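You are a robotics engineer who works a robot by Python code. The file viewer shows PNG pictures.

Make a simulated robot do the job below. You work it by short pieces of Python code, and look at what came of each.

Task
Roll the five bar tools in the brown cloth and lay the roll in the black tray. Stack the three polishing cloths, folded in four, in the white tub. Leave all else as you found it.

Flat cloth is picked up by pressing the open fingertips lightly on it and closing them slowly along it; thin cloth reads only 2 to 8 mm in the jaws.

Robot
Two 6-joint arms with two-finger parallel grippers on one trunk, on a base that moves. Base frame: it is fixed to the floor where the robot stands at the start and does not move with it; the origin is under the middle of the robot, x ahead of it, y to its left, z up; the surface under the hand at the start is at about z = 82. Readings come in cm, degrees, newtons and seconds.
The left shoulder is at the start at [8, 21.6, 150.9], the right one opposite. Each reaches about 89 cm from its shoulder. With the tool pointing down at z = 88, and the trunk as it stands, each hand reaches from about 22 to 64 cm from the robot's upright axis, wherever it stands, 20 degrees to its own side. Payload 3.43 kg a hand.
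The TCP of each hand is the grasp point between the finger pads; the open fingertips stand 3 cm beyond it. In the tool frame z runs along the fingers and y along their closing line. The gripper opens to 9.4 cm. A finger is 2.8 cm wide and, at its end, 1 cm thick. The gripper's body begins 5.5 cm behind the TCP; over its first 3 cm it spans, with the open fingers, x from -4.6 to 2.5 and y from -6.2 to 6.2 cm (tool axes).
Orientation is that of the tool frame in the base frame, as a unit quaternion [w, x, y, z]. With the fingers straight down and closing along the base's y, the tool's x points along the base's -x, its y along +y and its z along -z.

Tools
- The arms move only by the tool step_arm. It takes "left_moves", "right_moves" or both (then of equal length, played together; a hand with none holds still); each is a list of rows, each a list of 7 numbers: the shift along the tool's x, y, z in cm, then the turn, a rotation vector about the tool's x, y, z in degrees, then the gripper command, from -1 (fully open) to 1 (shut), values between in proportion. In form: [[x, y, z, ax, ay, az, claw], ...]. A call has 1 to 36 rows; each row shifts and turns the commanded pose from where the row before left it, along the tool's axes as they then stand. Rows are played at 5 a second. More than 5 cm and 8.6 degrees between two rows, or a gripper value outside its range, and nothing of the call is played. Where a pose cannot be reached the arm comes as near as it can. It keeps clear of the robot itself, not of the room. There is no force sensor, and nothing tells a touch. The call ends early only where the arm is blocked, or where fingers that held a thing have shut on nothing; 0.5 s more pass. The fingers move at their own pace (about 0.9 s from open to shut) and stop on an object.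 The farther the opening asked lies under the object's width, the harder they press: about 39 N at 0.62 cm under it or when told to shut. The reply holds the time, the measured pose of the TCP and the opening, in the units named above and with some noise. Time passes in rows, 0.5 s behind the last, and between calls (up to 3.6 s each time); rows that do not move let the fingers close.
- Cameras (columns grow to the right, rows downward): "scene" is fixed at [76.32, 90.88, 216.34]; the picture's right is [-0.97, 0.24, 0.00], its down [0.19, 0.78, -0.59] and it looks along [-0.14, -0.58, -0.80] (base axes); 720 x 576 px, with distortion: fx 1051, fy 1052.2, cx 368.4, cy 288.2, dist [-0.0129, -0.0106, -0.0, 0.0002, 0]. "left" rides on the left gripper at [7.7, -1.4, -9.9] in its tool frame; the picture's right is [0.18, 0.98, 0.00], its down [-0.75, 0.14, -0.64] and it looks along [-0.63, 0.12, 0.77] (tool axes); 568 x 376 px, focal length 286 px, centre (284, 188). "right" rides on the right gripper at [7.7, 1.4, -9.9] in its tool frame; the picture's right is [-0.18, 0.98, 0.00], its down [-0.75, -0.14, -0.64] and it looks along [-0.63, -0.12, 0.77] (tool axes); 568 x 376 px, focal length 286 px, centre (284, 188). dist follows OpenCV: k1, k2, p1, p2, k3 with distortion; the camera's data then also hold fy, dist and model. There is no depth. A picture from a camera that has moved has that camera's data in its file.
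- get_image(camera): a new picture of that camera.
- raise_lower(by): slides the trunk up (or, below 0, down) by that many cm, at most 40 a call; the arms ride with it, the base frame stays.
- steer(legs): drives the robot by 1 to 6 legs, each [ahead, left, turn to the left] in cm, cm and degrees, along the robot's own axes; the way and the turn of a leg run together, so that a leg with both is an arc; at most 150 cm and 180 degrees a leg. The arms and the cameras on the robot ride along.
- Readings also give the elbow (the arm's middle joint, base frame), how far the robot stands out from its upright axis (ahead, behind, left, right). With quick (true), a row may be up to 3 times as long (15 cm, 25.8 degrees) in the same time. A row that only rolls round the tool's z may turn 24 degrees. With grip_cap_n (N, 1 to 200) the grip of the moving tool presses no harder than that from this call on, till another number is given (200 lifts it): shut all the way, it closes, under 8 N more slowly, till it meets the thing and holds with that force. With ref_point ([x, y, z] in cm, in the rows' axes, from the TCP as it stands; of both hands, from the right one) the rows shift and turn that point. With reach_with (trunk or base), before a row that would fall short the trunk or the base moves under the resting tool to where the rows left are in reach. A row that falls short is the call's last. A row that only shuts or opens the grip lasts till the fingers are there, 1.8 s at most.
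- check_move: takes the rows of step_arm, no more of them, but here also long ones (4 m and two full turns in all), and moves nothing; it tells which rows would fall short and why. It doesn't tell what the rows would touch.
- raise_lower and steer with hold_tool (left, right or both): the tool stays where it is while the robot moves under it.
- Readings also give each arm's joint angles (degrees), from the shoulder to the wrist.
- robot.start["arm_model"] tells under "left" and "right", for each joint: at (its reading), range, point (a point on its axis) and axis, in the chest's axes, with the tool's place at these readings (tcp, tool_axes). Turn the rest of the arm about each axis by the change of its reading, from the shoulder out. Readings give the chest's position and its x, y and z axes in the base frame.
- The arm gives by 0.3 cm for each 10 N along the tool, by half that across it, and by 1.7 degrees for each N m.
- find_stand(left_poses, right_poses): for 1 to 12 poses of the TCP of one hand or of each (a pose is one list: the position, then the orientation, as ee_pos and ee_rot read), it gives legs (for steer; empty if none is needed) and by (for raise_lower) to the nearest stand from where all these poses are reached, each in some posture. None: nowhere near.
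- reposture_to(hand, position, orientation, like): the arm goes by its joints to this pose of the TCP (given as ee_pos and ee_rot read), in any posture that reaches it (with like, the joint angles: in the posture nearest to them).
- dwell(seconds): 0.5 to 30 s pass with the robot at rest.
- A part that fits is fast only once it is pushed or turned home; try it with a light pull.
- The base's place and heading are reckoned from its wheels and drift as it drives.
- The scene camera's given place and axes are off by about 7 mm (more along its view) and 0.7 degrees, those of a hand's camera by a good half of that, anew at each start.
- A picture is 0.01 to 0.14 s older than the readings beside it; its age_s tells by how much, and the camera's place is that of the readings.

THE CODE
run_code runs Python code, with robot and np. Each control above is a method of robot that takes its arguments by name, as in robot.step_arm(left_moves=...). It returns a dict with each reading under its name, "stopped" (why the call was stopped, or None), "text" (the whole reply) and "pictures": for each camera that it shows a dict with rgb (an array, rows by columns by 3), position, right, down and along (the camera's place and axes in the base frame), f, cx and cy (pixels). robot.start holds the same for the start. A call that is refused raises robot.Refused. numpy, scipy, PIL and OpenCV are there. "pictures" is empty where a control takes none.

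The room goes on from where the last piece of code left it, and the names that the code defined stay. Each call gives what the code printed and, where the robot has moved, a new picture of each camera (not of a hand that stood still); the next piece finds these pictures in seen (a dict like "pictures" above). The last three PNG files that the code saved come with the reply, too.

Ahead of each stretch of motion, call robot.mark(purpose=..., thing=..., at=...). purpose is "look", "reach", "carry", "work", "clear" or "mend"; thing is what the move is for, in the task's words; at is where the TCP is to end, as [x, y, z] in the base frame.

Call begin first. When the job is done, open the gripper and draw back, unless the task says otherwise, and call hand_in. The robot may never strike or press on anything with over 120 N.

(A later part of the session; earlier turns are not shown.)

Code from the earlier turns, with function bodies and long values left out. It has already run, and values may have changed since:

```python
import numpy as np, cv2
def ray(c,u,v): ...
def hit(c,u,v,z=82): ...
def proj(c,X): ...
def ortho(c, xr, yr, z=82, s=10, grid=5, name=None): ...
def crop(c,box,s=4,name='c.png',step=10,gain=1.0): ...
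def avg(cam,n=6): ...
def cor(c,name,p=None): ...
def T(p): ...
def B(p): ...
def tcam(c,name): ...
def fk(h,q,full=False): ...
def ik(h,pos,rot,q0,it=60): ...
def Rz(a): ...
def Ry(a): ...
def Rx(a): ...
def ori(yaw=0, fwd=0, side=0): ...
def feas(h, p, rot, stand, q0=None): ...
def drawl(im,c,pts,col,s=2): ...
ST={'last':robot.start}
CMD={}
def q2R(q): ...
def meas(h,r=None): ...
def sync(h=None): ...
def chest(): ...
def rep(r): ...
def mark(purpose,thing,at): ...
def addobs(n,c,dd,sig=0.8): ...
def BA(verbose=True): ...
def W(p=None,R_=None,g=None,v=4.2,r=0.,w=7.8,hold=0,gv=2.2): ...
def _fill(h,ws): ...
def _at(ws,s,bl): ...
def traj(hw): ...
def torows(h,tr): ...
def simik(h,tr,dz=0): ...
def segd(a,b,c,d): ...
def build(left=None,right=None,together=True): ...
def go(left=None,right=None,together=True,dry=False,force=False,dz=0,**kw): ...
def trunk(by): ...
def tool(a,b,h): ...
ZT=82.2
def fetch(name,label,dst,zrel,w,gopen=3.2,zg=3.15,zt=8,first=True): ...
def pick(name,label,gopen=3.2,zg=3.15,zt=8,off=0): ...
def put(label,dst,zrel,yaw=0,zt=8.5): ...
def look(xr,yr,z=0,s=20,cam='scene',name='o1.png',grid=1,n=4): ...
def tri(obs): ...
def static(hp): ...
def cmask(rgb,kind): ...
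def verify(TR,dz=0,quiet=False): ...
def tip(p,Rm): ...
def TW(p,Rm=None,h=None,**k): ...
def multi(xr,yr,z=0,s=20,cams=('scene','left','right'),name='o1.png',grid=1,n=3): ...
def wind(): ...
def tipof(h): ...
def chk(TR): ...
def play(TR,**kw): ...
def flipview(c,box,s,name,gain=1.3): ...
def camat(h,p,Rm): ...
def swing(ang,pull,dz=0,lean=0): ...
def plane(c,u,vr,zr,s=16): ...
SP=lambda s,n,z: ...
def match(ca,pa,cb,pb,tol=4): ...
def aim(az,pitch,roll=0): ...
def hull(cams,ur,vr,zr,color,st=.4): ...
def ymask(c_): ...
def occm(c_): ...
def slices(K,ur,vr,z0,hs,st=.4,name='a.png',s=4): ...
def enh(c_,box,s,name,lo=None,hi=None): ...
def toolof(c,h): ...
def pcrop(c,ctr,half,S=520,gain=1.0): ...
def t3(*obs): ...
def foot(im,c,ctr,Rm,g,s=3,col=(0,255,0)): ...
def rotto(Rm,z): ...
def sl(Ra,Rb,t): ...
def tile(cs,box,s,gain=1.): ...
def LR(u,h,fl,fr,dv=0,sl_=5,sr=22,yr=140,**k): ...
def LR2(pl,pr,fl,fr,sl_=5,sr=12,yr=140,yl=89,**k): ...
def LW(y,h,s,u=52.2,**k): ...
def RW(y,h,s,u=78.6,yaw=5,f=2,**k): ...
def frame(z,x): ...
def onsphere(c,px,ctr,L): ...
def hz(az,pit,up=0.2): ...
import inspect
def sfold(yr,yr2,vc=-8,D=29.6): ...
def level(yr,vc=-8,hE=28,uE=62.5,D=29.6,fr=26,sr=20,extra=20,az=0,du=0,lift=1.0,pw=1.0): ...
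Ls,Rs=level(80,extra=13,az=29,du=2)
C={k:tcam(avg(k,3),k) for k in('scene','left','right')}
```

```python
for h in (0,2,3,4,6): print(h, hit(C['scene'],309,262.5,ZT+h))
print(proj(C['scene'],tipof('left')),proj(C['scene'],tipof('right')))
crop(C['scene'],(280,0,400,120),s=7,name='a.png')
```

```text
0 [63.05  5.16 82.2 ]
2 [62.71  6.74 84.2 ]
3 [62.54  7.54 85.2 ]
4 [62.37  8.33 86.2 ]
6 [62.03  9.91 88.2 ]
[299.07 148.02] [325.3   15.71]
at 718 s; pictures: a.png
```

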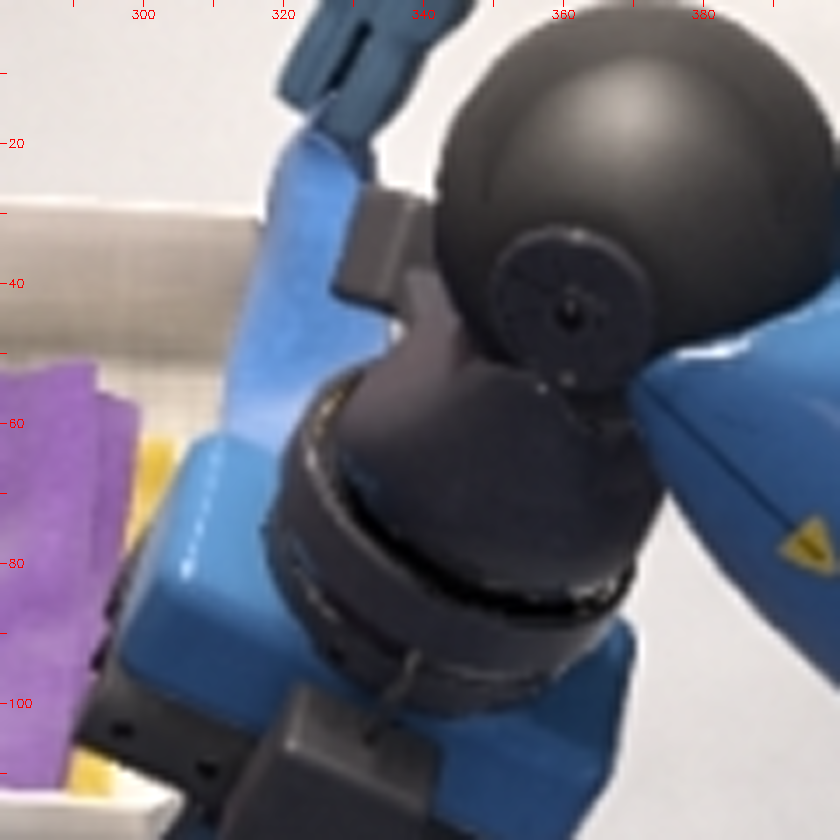

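```python
vc=-8;D=29.6
o=[LR2((u,vc+D/2,h),(u,vc-D/2,h),fl,fr,sl_=3,sr=sr,yr=80,r=r_,v=3.0) for (u,h,fl,fr,sr,r_) in[(60.5,25.6,24,23,19,3),(55.5,21.8,18,16,17,3),(49.5,17.3,12,7,14,3),(40.5,9.0,4,-3,12,0)]]
Ls,Rs=[x[0] for x in o],[x[1] for x in o]
TR=go(Ls,Rs,dry=True); chk(TR)
mark('work','blue polishing cloth',Ls[-1]['p'])
go(Ls,Rs)
C=multi((36,68),(-30,14),s=14,grid=2)
```

```text
left rows 11 ik miss 0.00cm 0.0deg @9 max dq 3 j6 min -103 j4 min 114 elbow zmin 114 body low 16.9 qend [-32, -19, 0, 114, -5, -94, 121]
right rows 11 ik miss 0.00cm 0.0deg @2 max dq 2 j6 min -104 j4 min 114 elbow zmin 114 body low 16.3 qend [7, -19, 0, 114, 12, -99, -86]
arm-arm clearance 16.3 @10
every row is in reach
t=720.5 stopped=None chest=150.7
 left [40.31  6.75 94.21] z[ 0.07  0.05 -1.  ] gap 0.18 err [0.01 0.11 0.02] 0.3deg q[-32, -19, 0, 114, -4, -94, 121]
 right [ 40.65 -23.55  93.96] z[-0.05  0.2  -0.98] gap 0.23 err [-0.01 -0.13 -0.17] 0.3deg q[7, -20, 0, 114, 11, -98, -87]
at 721 s; pictures: scene, right, left, o1.png
```

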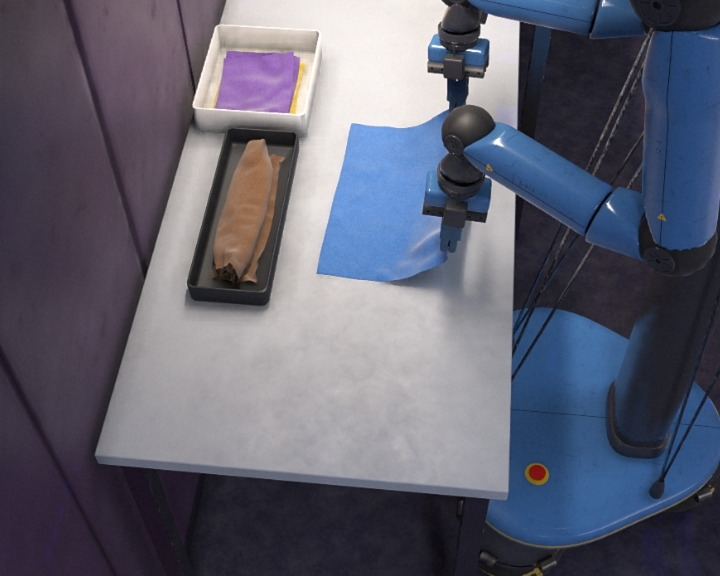

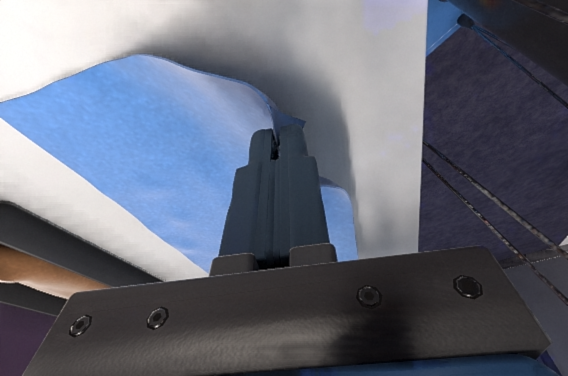

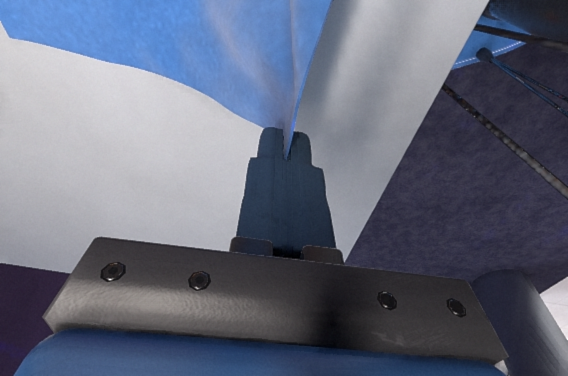

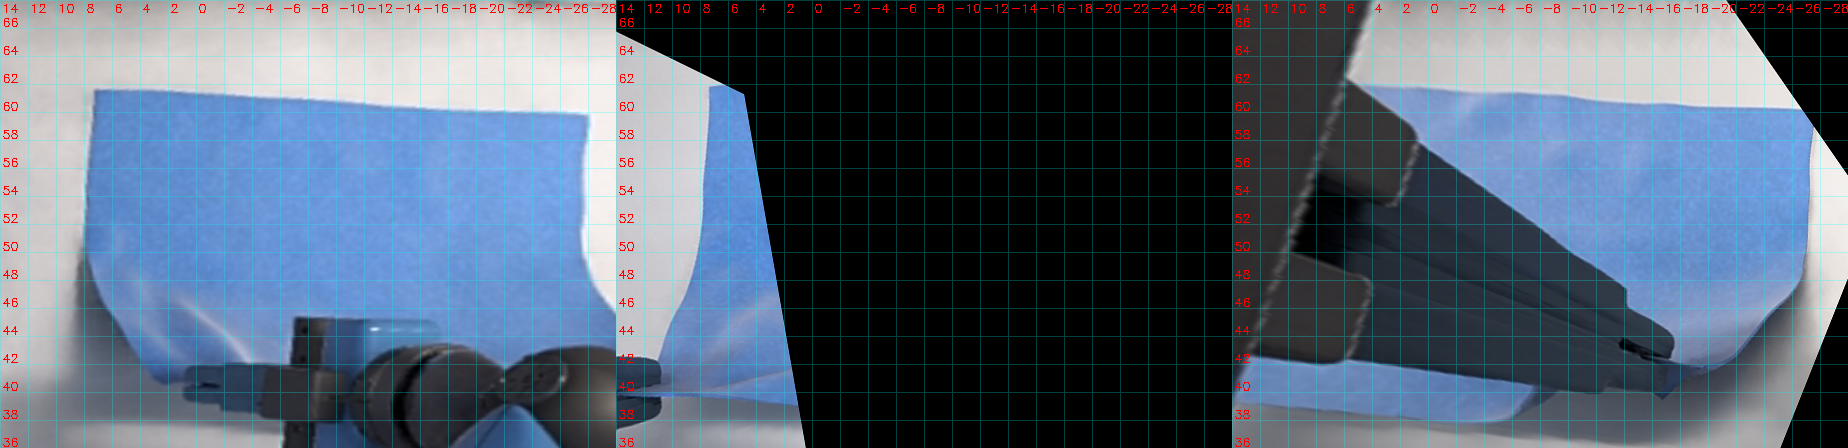

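```python
o=[LR2(pl,pr,fl,fr,sl_=3,sr=sr,yr=yr,yl=88,r=r_,v=2.8) for (pl,pr,fl,fr,sr,yr,r_) in[((42.5,6.8,9.2),(41.8,-23.0,9.0),0,-5,12,78,2),((49.5,6.7,7.7),(47.8,-23.3,7.3),-5,-7,10,66,3),((55.0,6.5,4.2),(52.8,-23.6,4.0),-11,-8,8,52,0)]]
Ls,Rs=[x[0] for x in o],[x[1] for x in o]
mark('work','blue polishing cloth',Ls[-1]['p'])
go(Ls,Rs)
C=multi((42,68),(-32,12),s=14,grid=2)
```

```text
t=722.4 stopped=None chest=150.7
 left [55.59  6.39 89.41] z[-0.19  0.05 -0.98] gap 0.18 err [0.02 0.05 0.07] 0.1deg q[-18, 13, 0, 72, 0, -96, 106]
 right [ 53.25 -24.17  89.12] z[-0.14  0.13 -0.98] gap 0.23 err [ 0.03 -0.16 -0.02] 0.6deg q[3, 4, 0, 83, 7, -95, -56]
at 723 s; pictures: scene, right, left, o1.png
```

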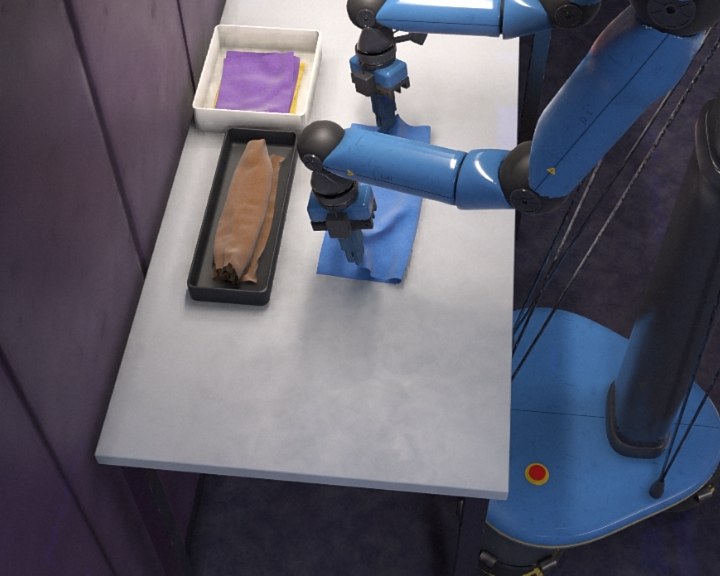

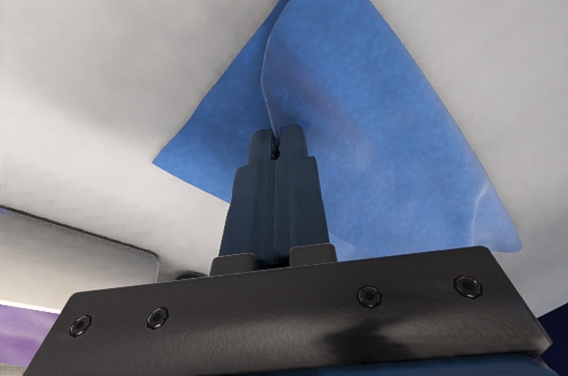

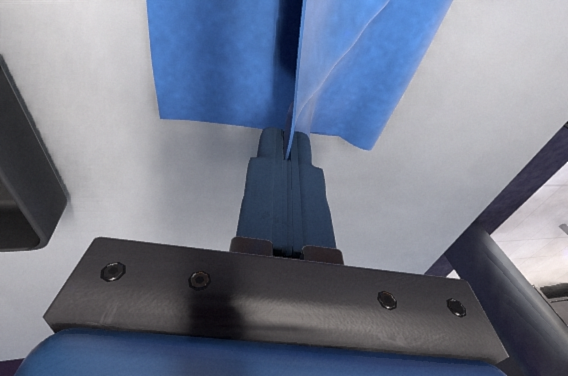

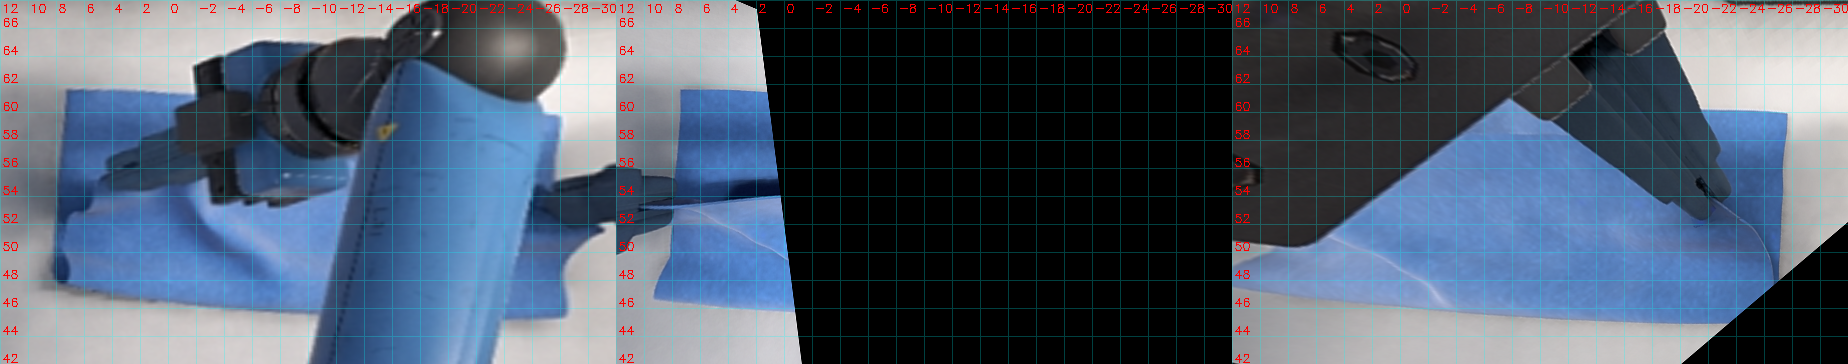

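```python
crop(C['right'],(200,40,400,200),s=5,name='a.png',gain=1.3)
crop(C['scene'],(345,85,445,150),s=9,name='b.png',gain=1.2)
```

```text
at 723 s; pictures: a.png, b.png
```

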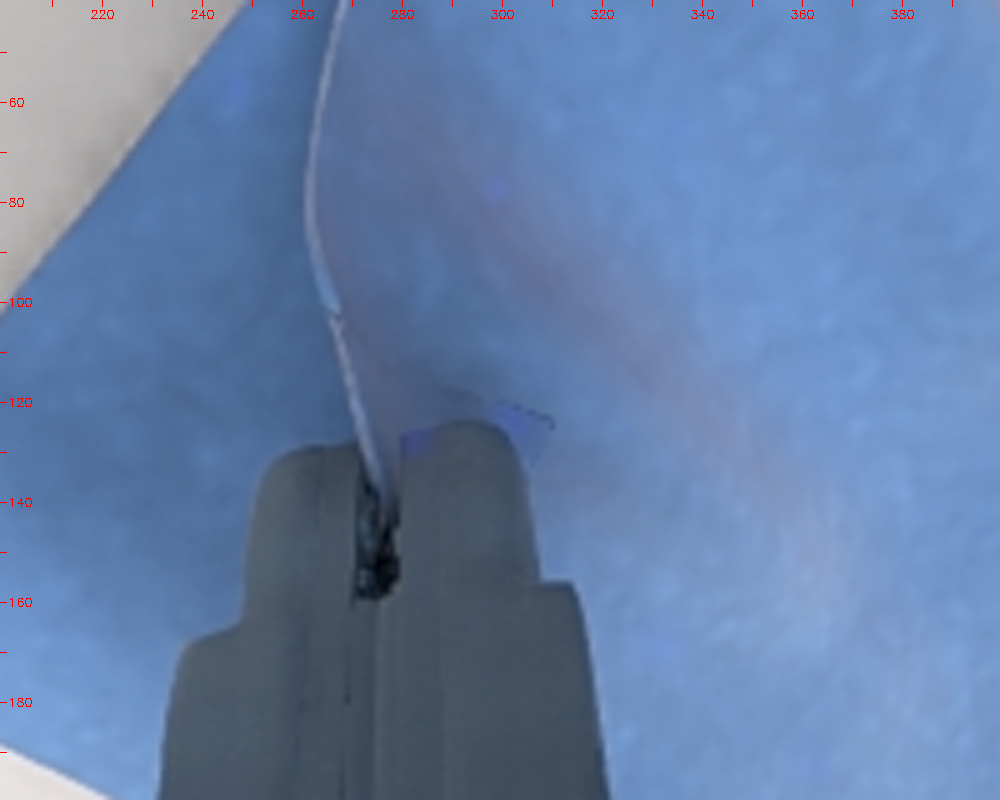

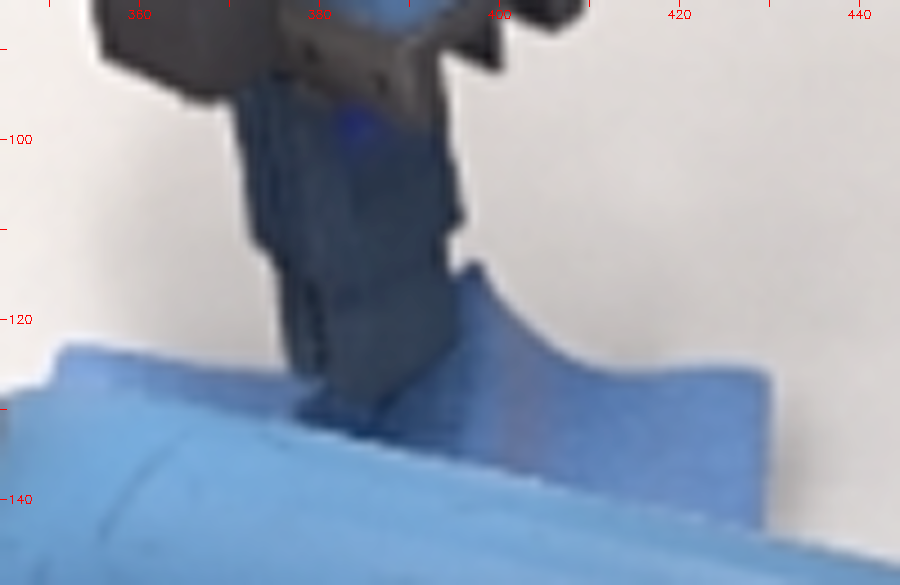

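```python
l1,r1=LR2((59.2,6.25,1.3),(57.0,-24.1,1.5),-15,-9,sl_=2,sr=6,yr=45,yl=87.5,v=2.2)
mark('work','blue polishing cloth',l1['p'])
go([l1],[r1])
l2,r2=LR2((59.7,6.25,1.4),(57.2,-24.3,1.7),-16,-9,sl_=2,sr=6,yr=45,yl=87.5,g=3.2)
l3,r3=LR2((62.3,6.6,3.2),(58.6,-25.6,3.6),-14,-6,sl_=2,sr=5,yr=42,yl=87.5,g=3.6,r=1.5,v=2.0)
l4,r4=LR2((60,10,9),(57.5,-23.5,9),-5,-2,sl_=0,sr=2,yr=28,yl=80,r=3)
l4['g']=5;r4['g']=4.5
l5=TW((42,24,ZT+15),ori(55,0,0),g=6); r5=TW((54,-12,ZT+10),ori(-3,0,0),g=5)
TR=go([l2,l3,l4,l5],[r2,r3,r4,r5],dry=True)
mark('clear','blue polishing cloth',r5['p'])
go([l2,l3,l4,l5],[r2,r3,r4,r5])
C=multi((42,68),(-32,12),s=20,grid=2,cams=('scene','right'))
```

```text
t=723.8 stopped=None chest=150.7
 left [60.01  6.14 86.46] z[-0.26  0.03 -0.97] gap 0.18 err [ 0.04 -0.01  0.06] 0.3deg q[-15, 26, 0, 45, 2, -86, 103]
 right [ 57.55 -24.59  86.65] z[-0.15  0.1  -0.98] gap 0.23 err [ 0.08 -0.18  0.  ] 0.4deg q[2, 13, 0, 67, 5, -89, -49]
left rows 12 ik miss 0.01cm 0.0deg @1 max dq 21 j6 min -107 j4 min 40 elbow zmin 114 body low 7.8 qend [14, -18, 0, 125, 0, -107, 42]
right rows 12 ik miss 0.02cm 0.0deg @11 max dq 10 j6 min -98 j4 min 66 elbow zmin 115 body low 8.6 qend [-20, 3, 0, 95, 0, -98, 23]
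arm-arm clearance 15.4 @0
t=727.0 stopped=None chest=150.7
 left [ 42.09  24.06 100.31] z[-0.  0. -1.] gap 6.08 err [0.09 0.06 0.11] 0.3deg q[14, -18, 0, 125, 0, -107, 41]
 right [ 54.02 -12.18  95.07] z[ 0. -0. -1.] gap 4.86 err [ 0.02 -0.18 -0.13] 0.3deg q[-20, 3, 0, 95, 0, -98, 22]
at 727 s; pictures: scene, right, left, o1.png
```

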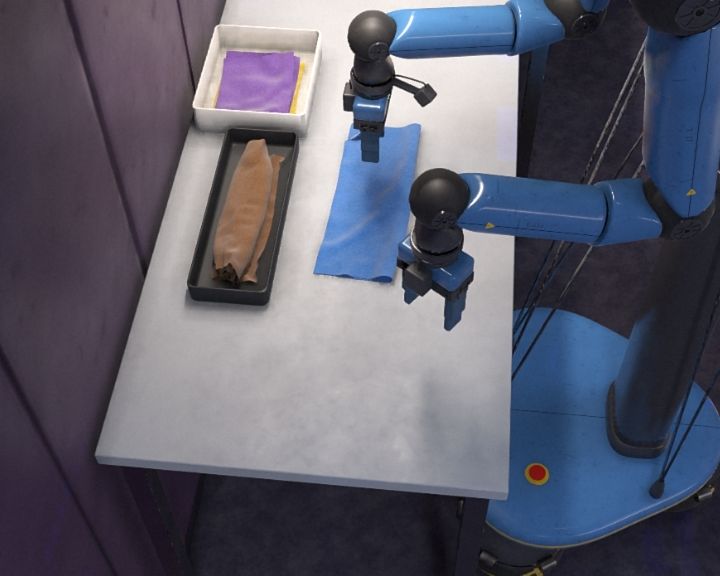

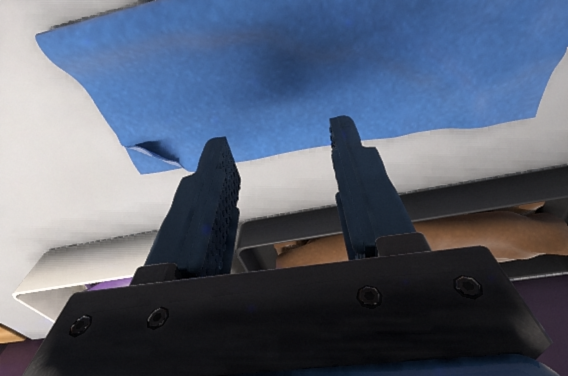

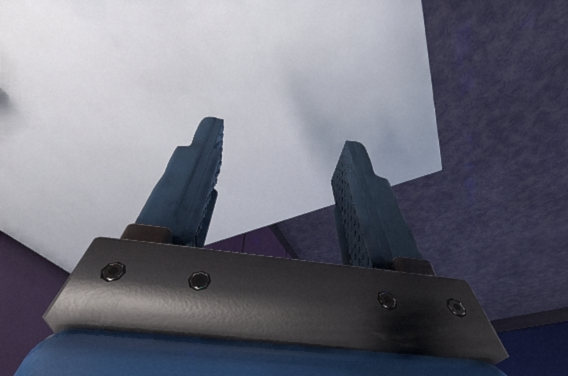

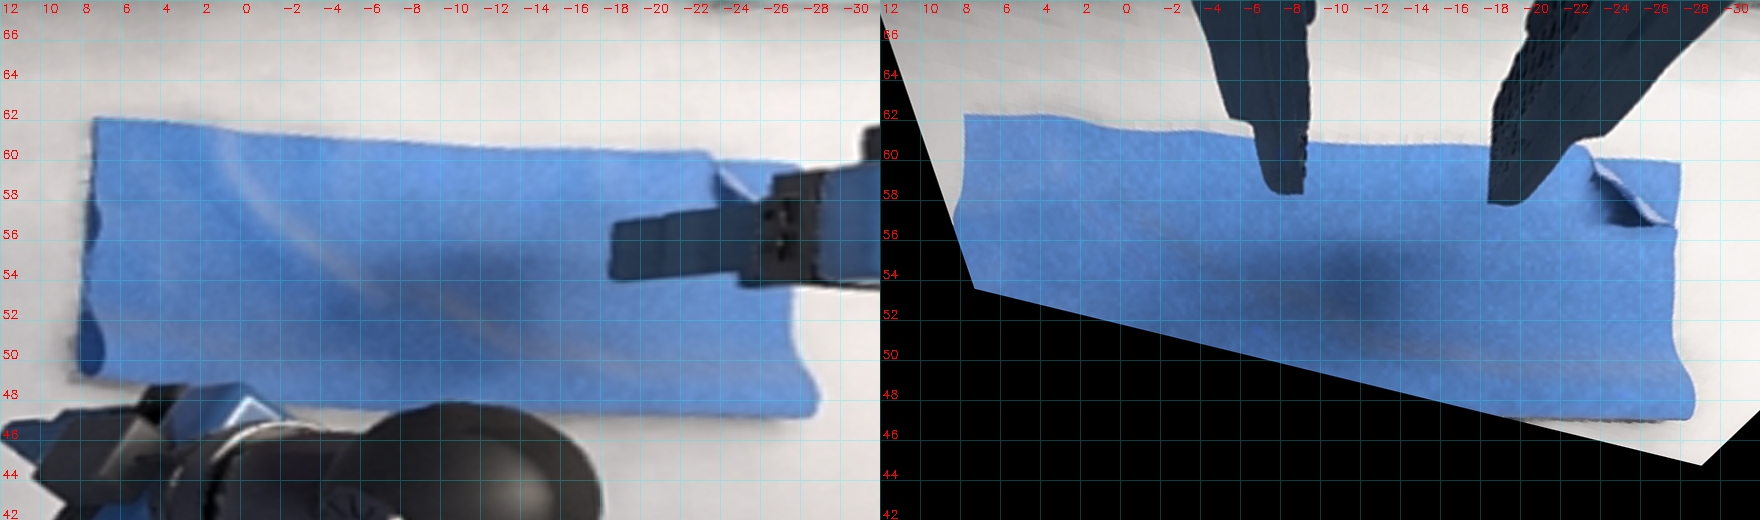

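```python
Rp=ori(-3.4,0,0); pc=np.array([54.3,-9.9])
w=[TW((*pc,ZT+2.5),Rp,g=5.0,r=1.0),TW((*pc,ZT-.42),Rp,g=5.0,v=1.2)]
mark('reach','blue polishing cloth',w[-1]['p'])
r=go(right=w)
C={k:tcam(avg(k,2),k) for k in('scene','right')}
crop(C['right'],(130,20,430,220),s=3,name='a.png',gain=1.3)
```

```text
t=728.6 stopped=None chest=150.8
 left [ 41.91  24.07 100.34] z[ 0.  0. -1.] gap 6.08 err [-0.09  0.07  0.14] 0.2deg q[14, -18, 0, 124, 0, -107, 42]
 right [ 54.4  -10.05  85.19] z[ 0. -0. -1.] gap 4.86 err [ 0.1  -0.15  0.41] 0.3deg q[-22, 7, 0, 72, 0, -79, 26]
at 729 s; pictures: scene, right, a.png
```

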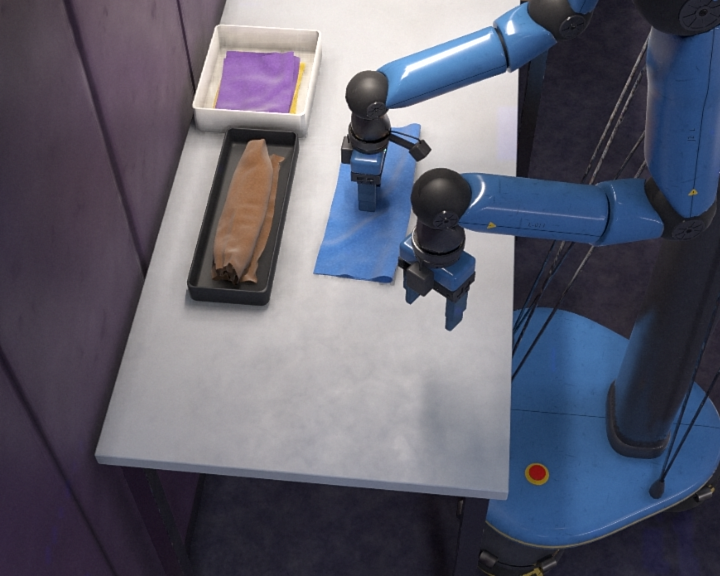

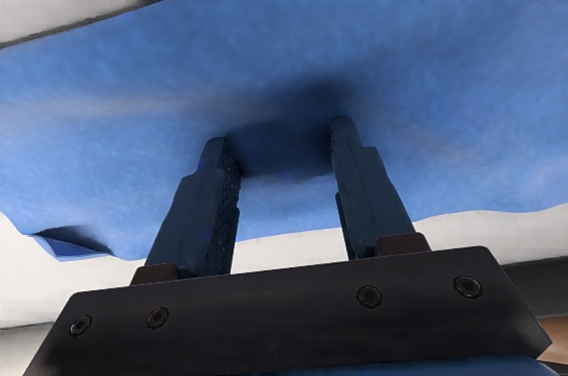

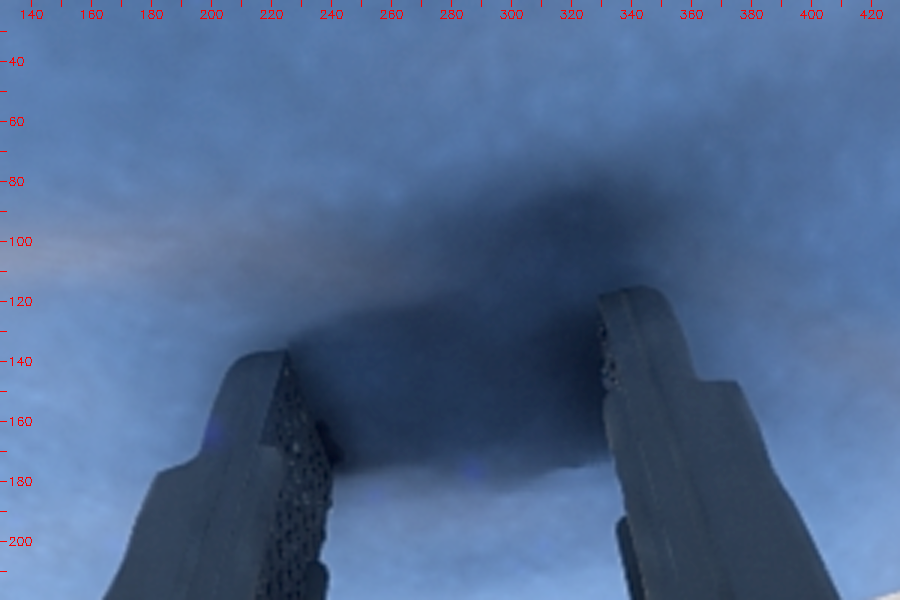

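```python
mark('reach','blue polishing cloth',CMD['right'][0])
r=go(right=[W(g=0,gv=.55,hold=1)])
C=multi((42,68),(-32,12),s=20,grid=2,cams=('scene','right'))
```

```text
t=732.9 stopped=None chest=150.7
 left [ 41.98  24.05 100.32] z[ 0.  0. -1.] gap 6.08 err [-0.02  0.05  0.12] 0.2deg q[13, -18, 0, 125, 0, -107, 42]
 right [54.48 -9.93 85.2 ] z[ 0.01 -0.   -1.  ] gap 0.91 err [ 0.18 -0.03  0.42] 0.5deg q[-22, 7, 0, 72, 0, -79, 26]
at 733 s; pictures: scene, right, o1.png
```

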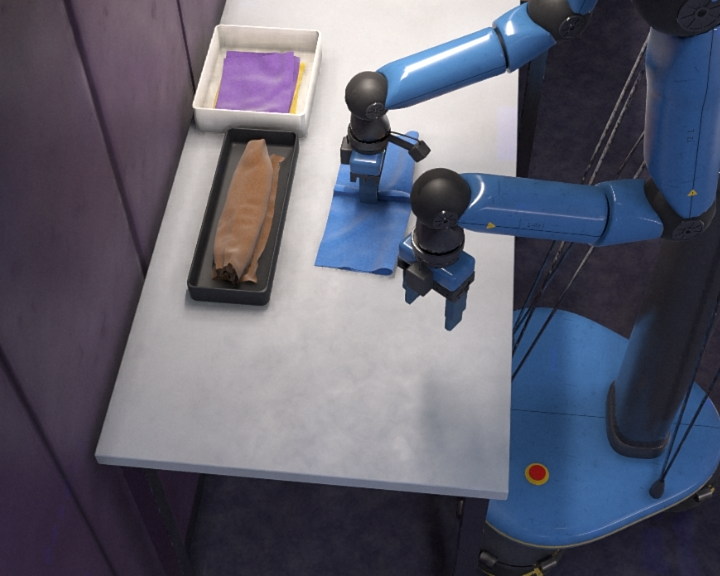

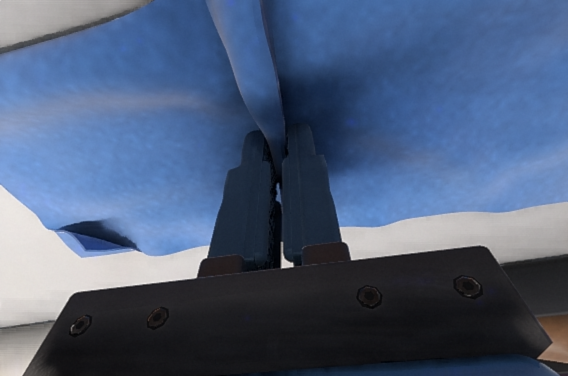

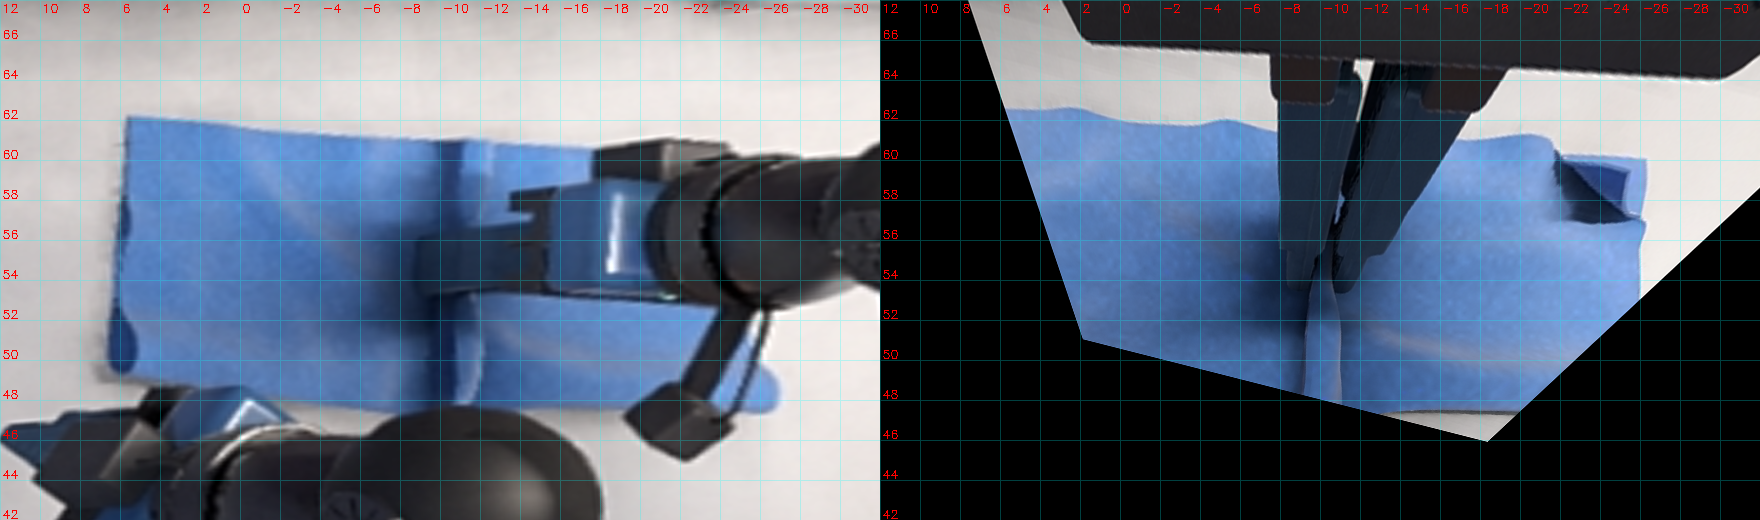

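```python
w=[TW((54.3,-9.9,ZT+.1),Rp,v=.3),TW((54.3,-9.9,ZT+3),Rp,v=1.5,r=1),TW((54.6,-10,ZT+14),Rp,v=3,r=3),TW((56,-12,ZT+19.5),ori(0,3,0),v=3,r=3),TW((59,-27,ZT+22),ori(3,5,0),v=3)]
TR=go(right=w,dry=True)
mark('carry','blue polishing cloth',w[-1]['p'])
r=go(right=w)
```

```text
right rows 17 ik miss 0.01cm 0.0deg @3 max dq 6 j6 min -114 j4 min 71 elbow zmin 115 body low 8.2 qend [3, 9, 0, 110, 0, -114, -6]
arm-arm clearance 24.3 @8
t=736.9 stopped=None chest=150.7
 left [ 42.06  24.01 100.3 ] z[-0.  0. -1.] gap 6.08 err [0.06 0.01 0.1 ] 0.2deg q[13, -18, 0, 125, 0, -107, 42]
 right [ 58.56 -27.17 107.13] z[ 0.09 -0.   -1.  ] gap 0.34 err [-0.17 -0.17 -0.06] 0.5deg q[4, 8, 0, 111, 0, -114, -6]
at 737 s; pictures: scene, right
```

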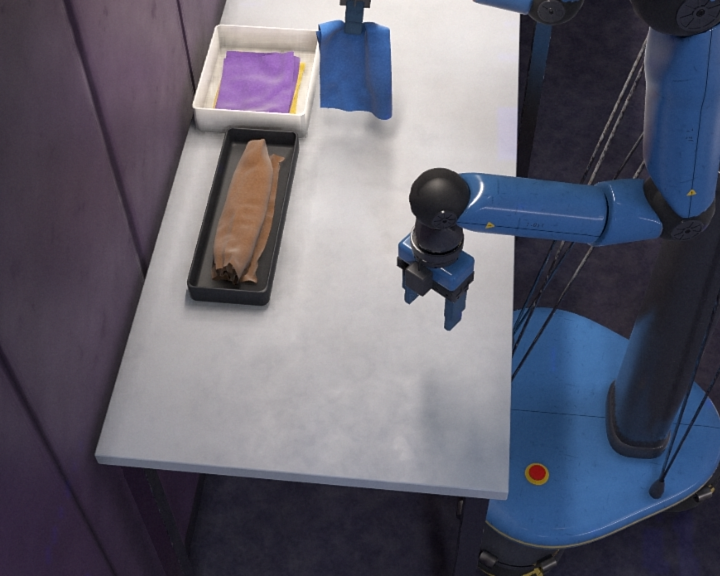

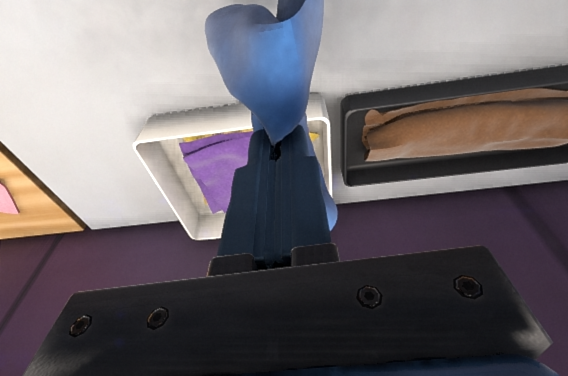

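```python
C={k:tcam(avg(k,3),k) for k in('scene','right')}
crop(C['scene'],(280,0,440,160),s=6,name='a.png',gain=1.2)
crop(C['right'],(0,0,568,376),s=2,name='b.png',gain=1.2)
```

```text
at 740 s; pictures: a.png, b.png
```

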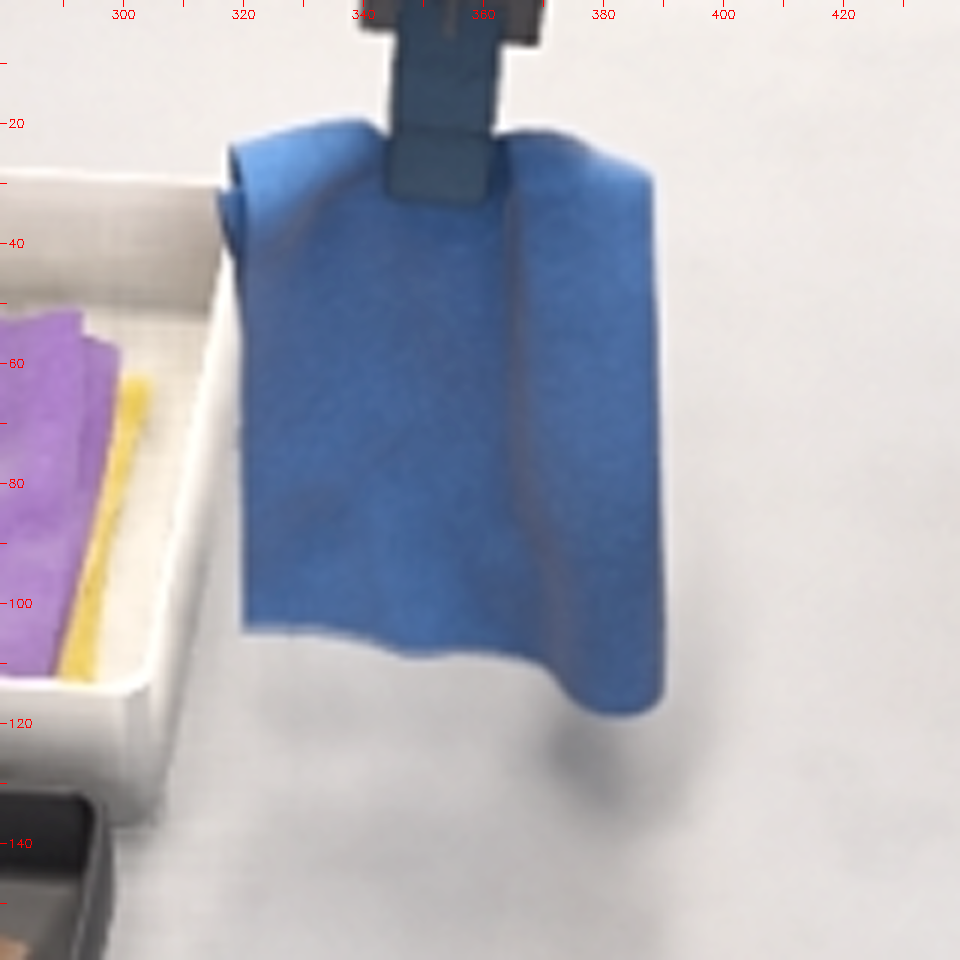

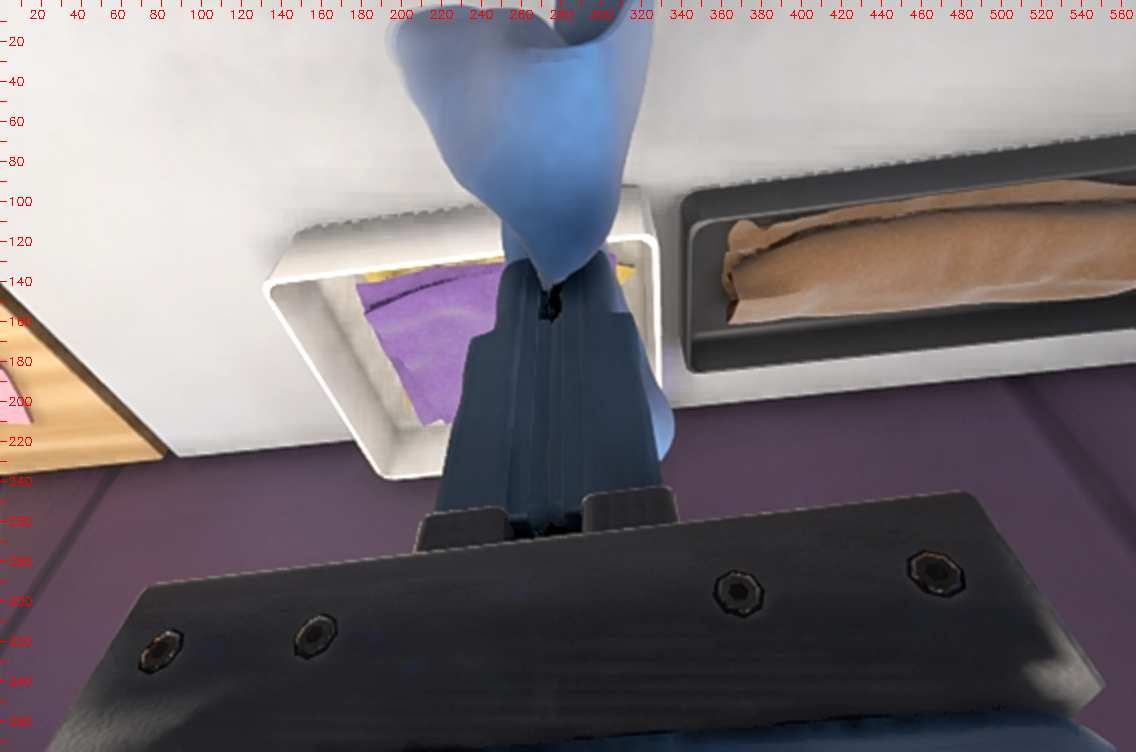

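```python
def onv(c,px,v):
    d=ray(c,*px); p=np.array(c['position']); return p+d*(v-p[1])/d[1]-[0,0,ZT]
for px in[(320,104),(350,109),(383,119),(390,112),(318,24),(388,29),(353,33)]: print(px,onv(C['scene'],px,-26.5).round(1))
path=[RW(-49.5,22.5,4,u=78.3),RW(-45,19,-3,u=78.3),RW(-38,14.5,-10,u=78.3),RW(-31,10,-14,u=78.3),RW(-28,7,-13,u=78.3),RW(-27.4,3.6,-9,u=78.3)]
q0=np.array(ST['last']['right_joint angles'])
for ch in(150.7,146,143,141,138.7):
    s=[]
    for w_ in path:
        q,ep,er,_=feas('right',w_['p'],w_['R'],(10.7,-3,0,ch),q0); s.append('%.1f/%.0f j4=%d'%(ep,er,q[3]))
    print(ch,s)
```

```text
(320, 104) [ 65.  -26.5   5.6]
(350, 109) [ 59.7 -26.5   4.8]
(383, 119) [ 53.8 -26.5   2.8]
(390, 112) [ 52.5 -26.5   4.6]
(318, 24) [ 64.4 -26.5  23.3]
(388, 29) [ 52.8 -26.5  23. ]
(353, 33) [ 58.7 -26.5  21.8]
150.7 ['0.0/0 j4=16', '0.0/0 j4=34', '0.0/0 j4=34', '0.5/0 j4=19', '2.0/1 j4=21', '3.6/1 j4=21']
146 ['0.0/0 j4=35', '0.0/0 j4=46', '0.0/0 j4=48', '0.0/0 j4=39', '0.0/0 j4=26', '1.2/0 j4=21']
143 ['0.0/0 j4=41', '0.0/0 j4=51', '0.0/0 j4=54', '0.0/0 j4=47', '0.0/0 j4=39', '0.0/0 j4=25']
141 ['0.0/0 j4=44', '0.0/0 j4=53', '0.0/0 j4=57', '0.0/0 j4=52', '0.0/0 j4=45', '0.0/0 j4=35']
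138.7 ['0.0/0 j4=46', '0.0/0 j4=56', '0.0/0 j4=60', '0.0/0 j4=56', '0.0/0 j4=51', '0.0/0 j4=43']
at 740 s; pictures: none, as the robot has not moved
```

```python
wr=[TW((61.3,-32,ZT+26),ori(3,13,0),r=2.5,v=3),TW((70,-41,ZT+26),ori(4,8,2),r=3,v=3),TW((78,-48.3,ZT+24.5),ori(5,3,3),v=3)]
wl=[TW((41.5,24,ZT+17.5),ori(48,8,0),r=2,v=3),TW((40.8,24,ZT+20),ori(40,17,0),r=2,v=3),TW((40,24,ZT+22),ori(32,25,0),v=3)]
TR=go(wl,wr,dry=True); chk(TR)
mark('carry','blue polishing cloth',wr[-1]['p'])
go(wl,wr)
r=robot.raise_lower(by=-10,hold_tool='right'); ST['last']=r; sync(); rep(r)
```

```text
left rows 12 ik miss 0.01cm 0.0deg @11 max dq 4 j6 min -106 j4 min 126 elbow zmin 115 body low 23.9 qend [26, -37, 0, 144, 11, -85, 8]
right rows 12 ik miss 0.01cm 0.0deg @10 max dq 14 j6 min -114 j4 min 38 elbow zmin 116 body low 31.0 qend [23, 54, 0, 38, 4, -91, -28]
arm-arm clearance 31.0 @11
left hand would fall short: row 7, 8, 9, 10, 11 (row 7: the arm would meet the robot's body; short by 0.5 cm and 2.0 degrees; no clear posture reaches the last pose from here; it does with the base 0.0 cm ahead and 10.0 to the left; it does with the tool turned by [8.0, 13.0, 1.0] degrees about the base axes; with reach_with the robot looks for a place from which the rows are in reach)
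t=736.9 stopped=None chest=150.7
 left [ 42.06  24.01 100.3 ] z[-0.  0. -1.] gap 6.08 err [0.06 0.01 0.1 ] 0.2deg q[13, -18, 0, 125, 0, -107, 42]
 right [ 58.56 -27.17 107.13] z[ 0.09 -0.   -1.  ] gap 0.34 err [-0.17 -0.17 -0.06] 0.5deg q[4, 8, 0, 111, 0, -114, -6]
Traceback (most recent call last):
  File "code303", line 5, in <module>
    go(wl,wr)
    ~~^^^^^^^
  File "code12", line 113, in go
    return play(TR,**kw)
  File "code63", line 8, in play
    rep(ST['last']); raise Exception('rows %d..%d: %s'%(a_,b_,txt))
                     ^^^^^^^^^^^^^^^^^^^^^^^^^^^^^^^^^^^^^^^^^^^^^^
Exception: rows 0..12: left hand would fall short: row 7, 8, 9, 10, 11 (row 7: the arm would meet the robot's body; short by 0.5 cm and 2.0 degrees; no clear posture reaches the last pose from here; it does with the base 0.0 cm ahead and 10.0 to the left; it does with the tool turned by [8.0, 13.0, 1.0] degrees about the base axes; with reach_with the robot looks for a place from which the rows are in reach)
at 740 s; pictures: scene
```

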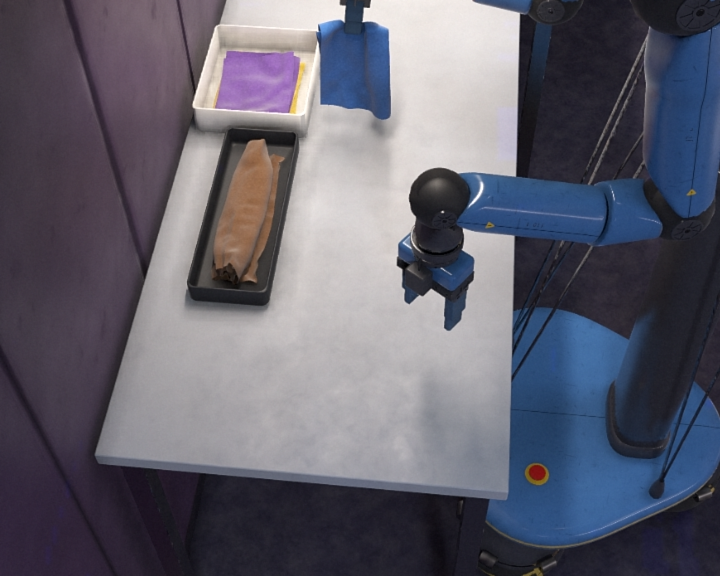

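```python
wl=[TW((43,24,ZT+17),ori(55,3,0),r=1,v=3),TW((44,24,ZT+19),ori(55,6,0),r=1,v=3),TW((45,24,ZT+21),ori(55,9,0),v=3)]
TR=go(wl,wr,dry=True); chk(TR)
mark('carry','blue polishing cloth',wr[-1]['p'])
go(wl,wr)
r=robot.raise_lower(by=-10,hold_tool='right'); ST['last']=r; sync(); rep(r)
```

```text
left rows 12 ik miss 0.01cm 0.0deg @1 max dq 1 j6 min -109 j4 min 125 elbow zmin 115 body low 23.9 qend [14, -16, 0, 134, 2, -109, 42]
right rows 12 ik miss 0.01cm 0.0deg @10 max dq 14 j6 min -114 j4 min 38 elbow zmin 116 body low 31.0 qend [23, 54, 0, 38, 4, -91, -28]
arm-arm clearance 32.1 @0
every row is in reach
t=743.0 stopped=None chest=150.7
 left [ 44.61  24.04 106.25] z[ 0.15  0.   -0.99] gap 6.08 err [0.08 0.04 0.09] 0.5deg q[14, -16, 0, 134, 2, -110, 42]
 right [ 77.67 -48.72 109.78] z[ 0.06  0.05 -1.  ] gap 0.34 err [-0.17 -0.27  0.09] 0.5deg q[23, 53, 0, 40, 4, -92, -28]
t=745.2 stopped=None chest=140.8
 left [44.61 23.98 96.28] z[ 0.15  0.   -0.99] gap 6.08 err [0. 0. 0.] 0.0deg q[14, -16, 0, 134, 2, -110, 42]
 right [ 77.64 -48.67 109.89] z[ 0.06  0.05 -1.  ] gap 0.34 err [0. 0. 0.] 0.0deg q[23, 55, 0, 54, 4, -107, -27]
at 745 s; pictures: scene, right, left
```

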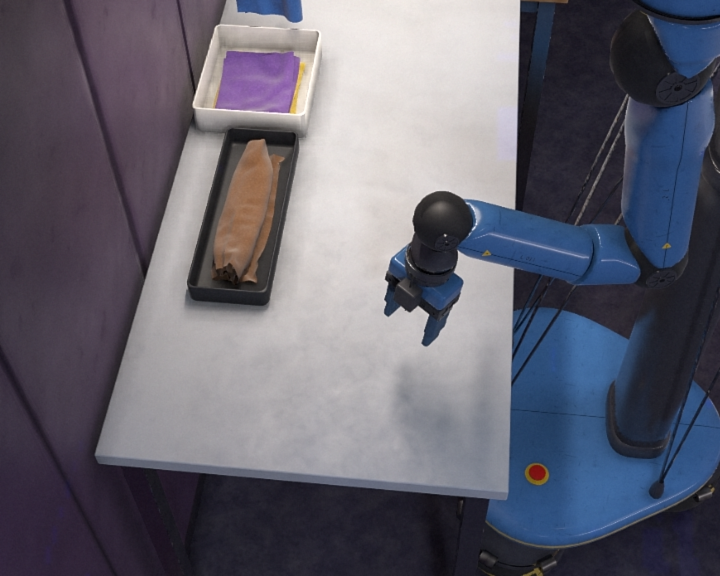

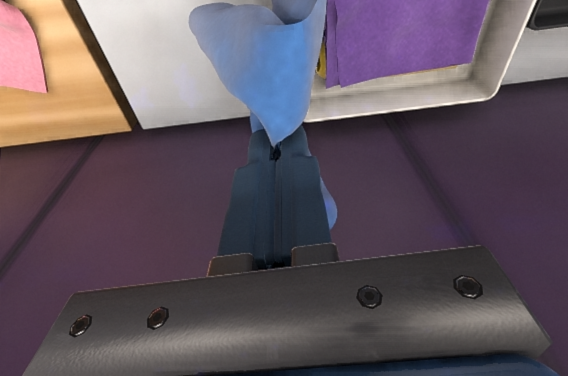

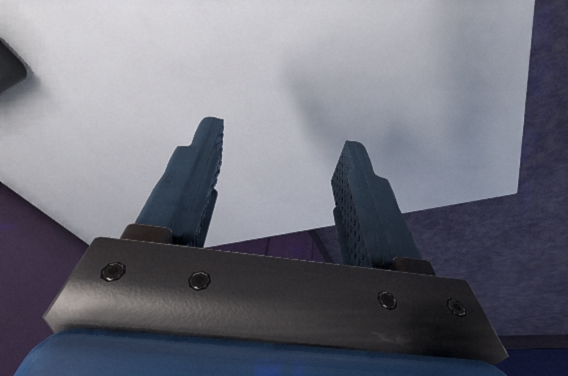

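```python
C=multi((64,90),(-52,-20),z=2,s=22,grid=2,cams=('scene','right'))
for px in[(237,12),(270,14),(295,22),(302,15)]: print(px,onv(C['scene'],px,-48).round(1))
crop(C['scene'],(190,0,340,140),s=6,name='a.png')
```

```text
(237, 12) [ 83.7 -48.    7.9]
(270, 14) [ 77.3 -48.    7.8]
(295, 22) [ 72.6 -48.    6.2]
(302, 15) [ 71.2 -48.    8. ]
at 746 s; pictures: o1.png, a.png
```

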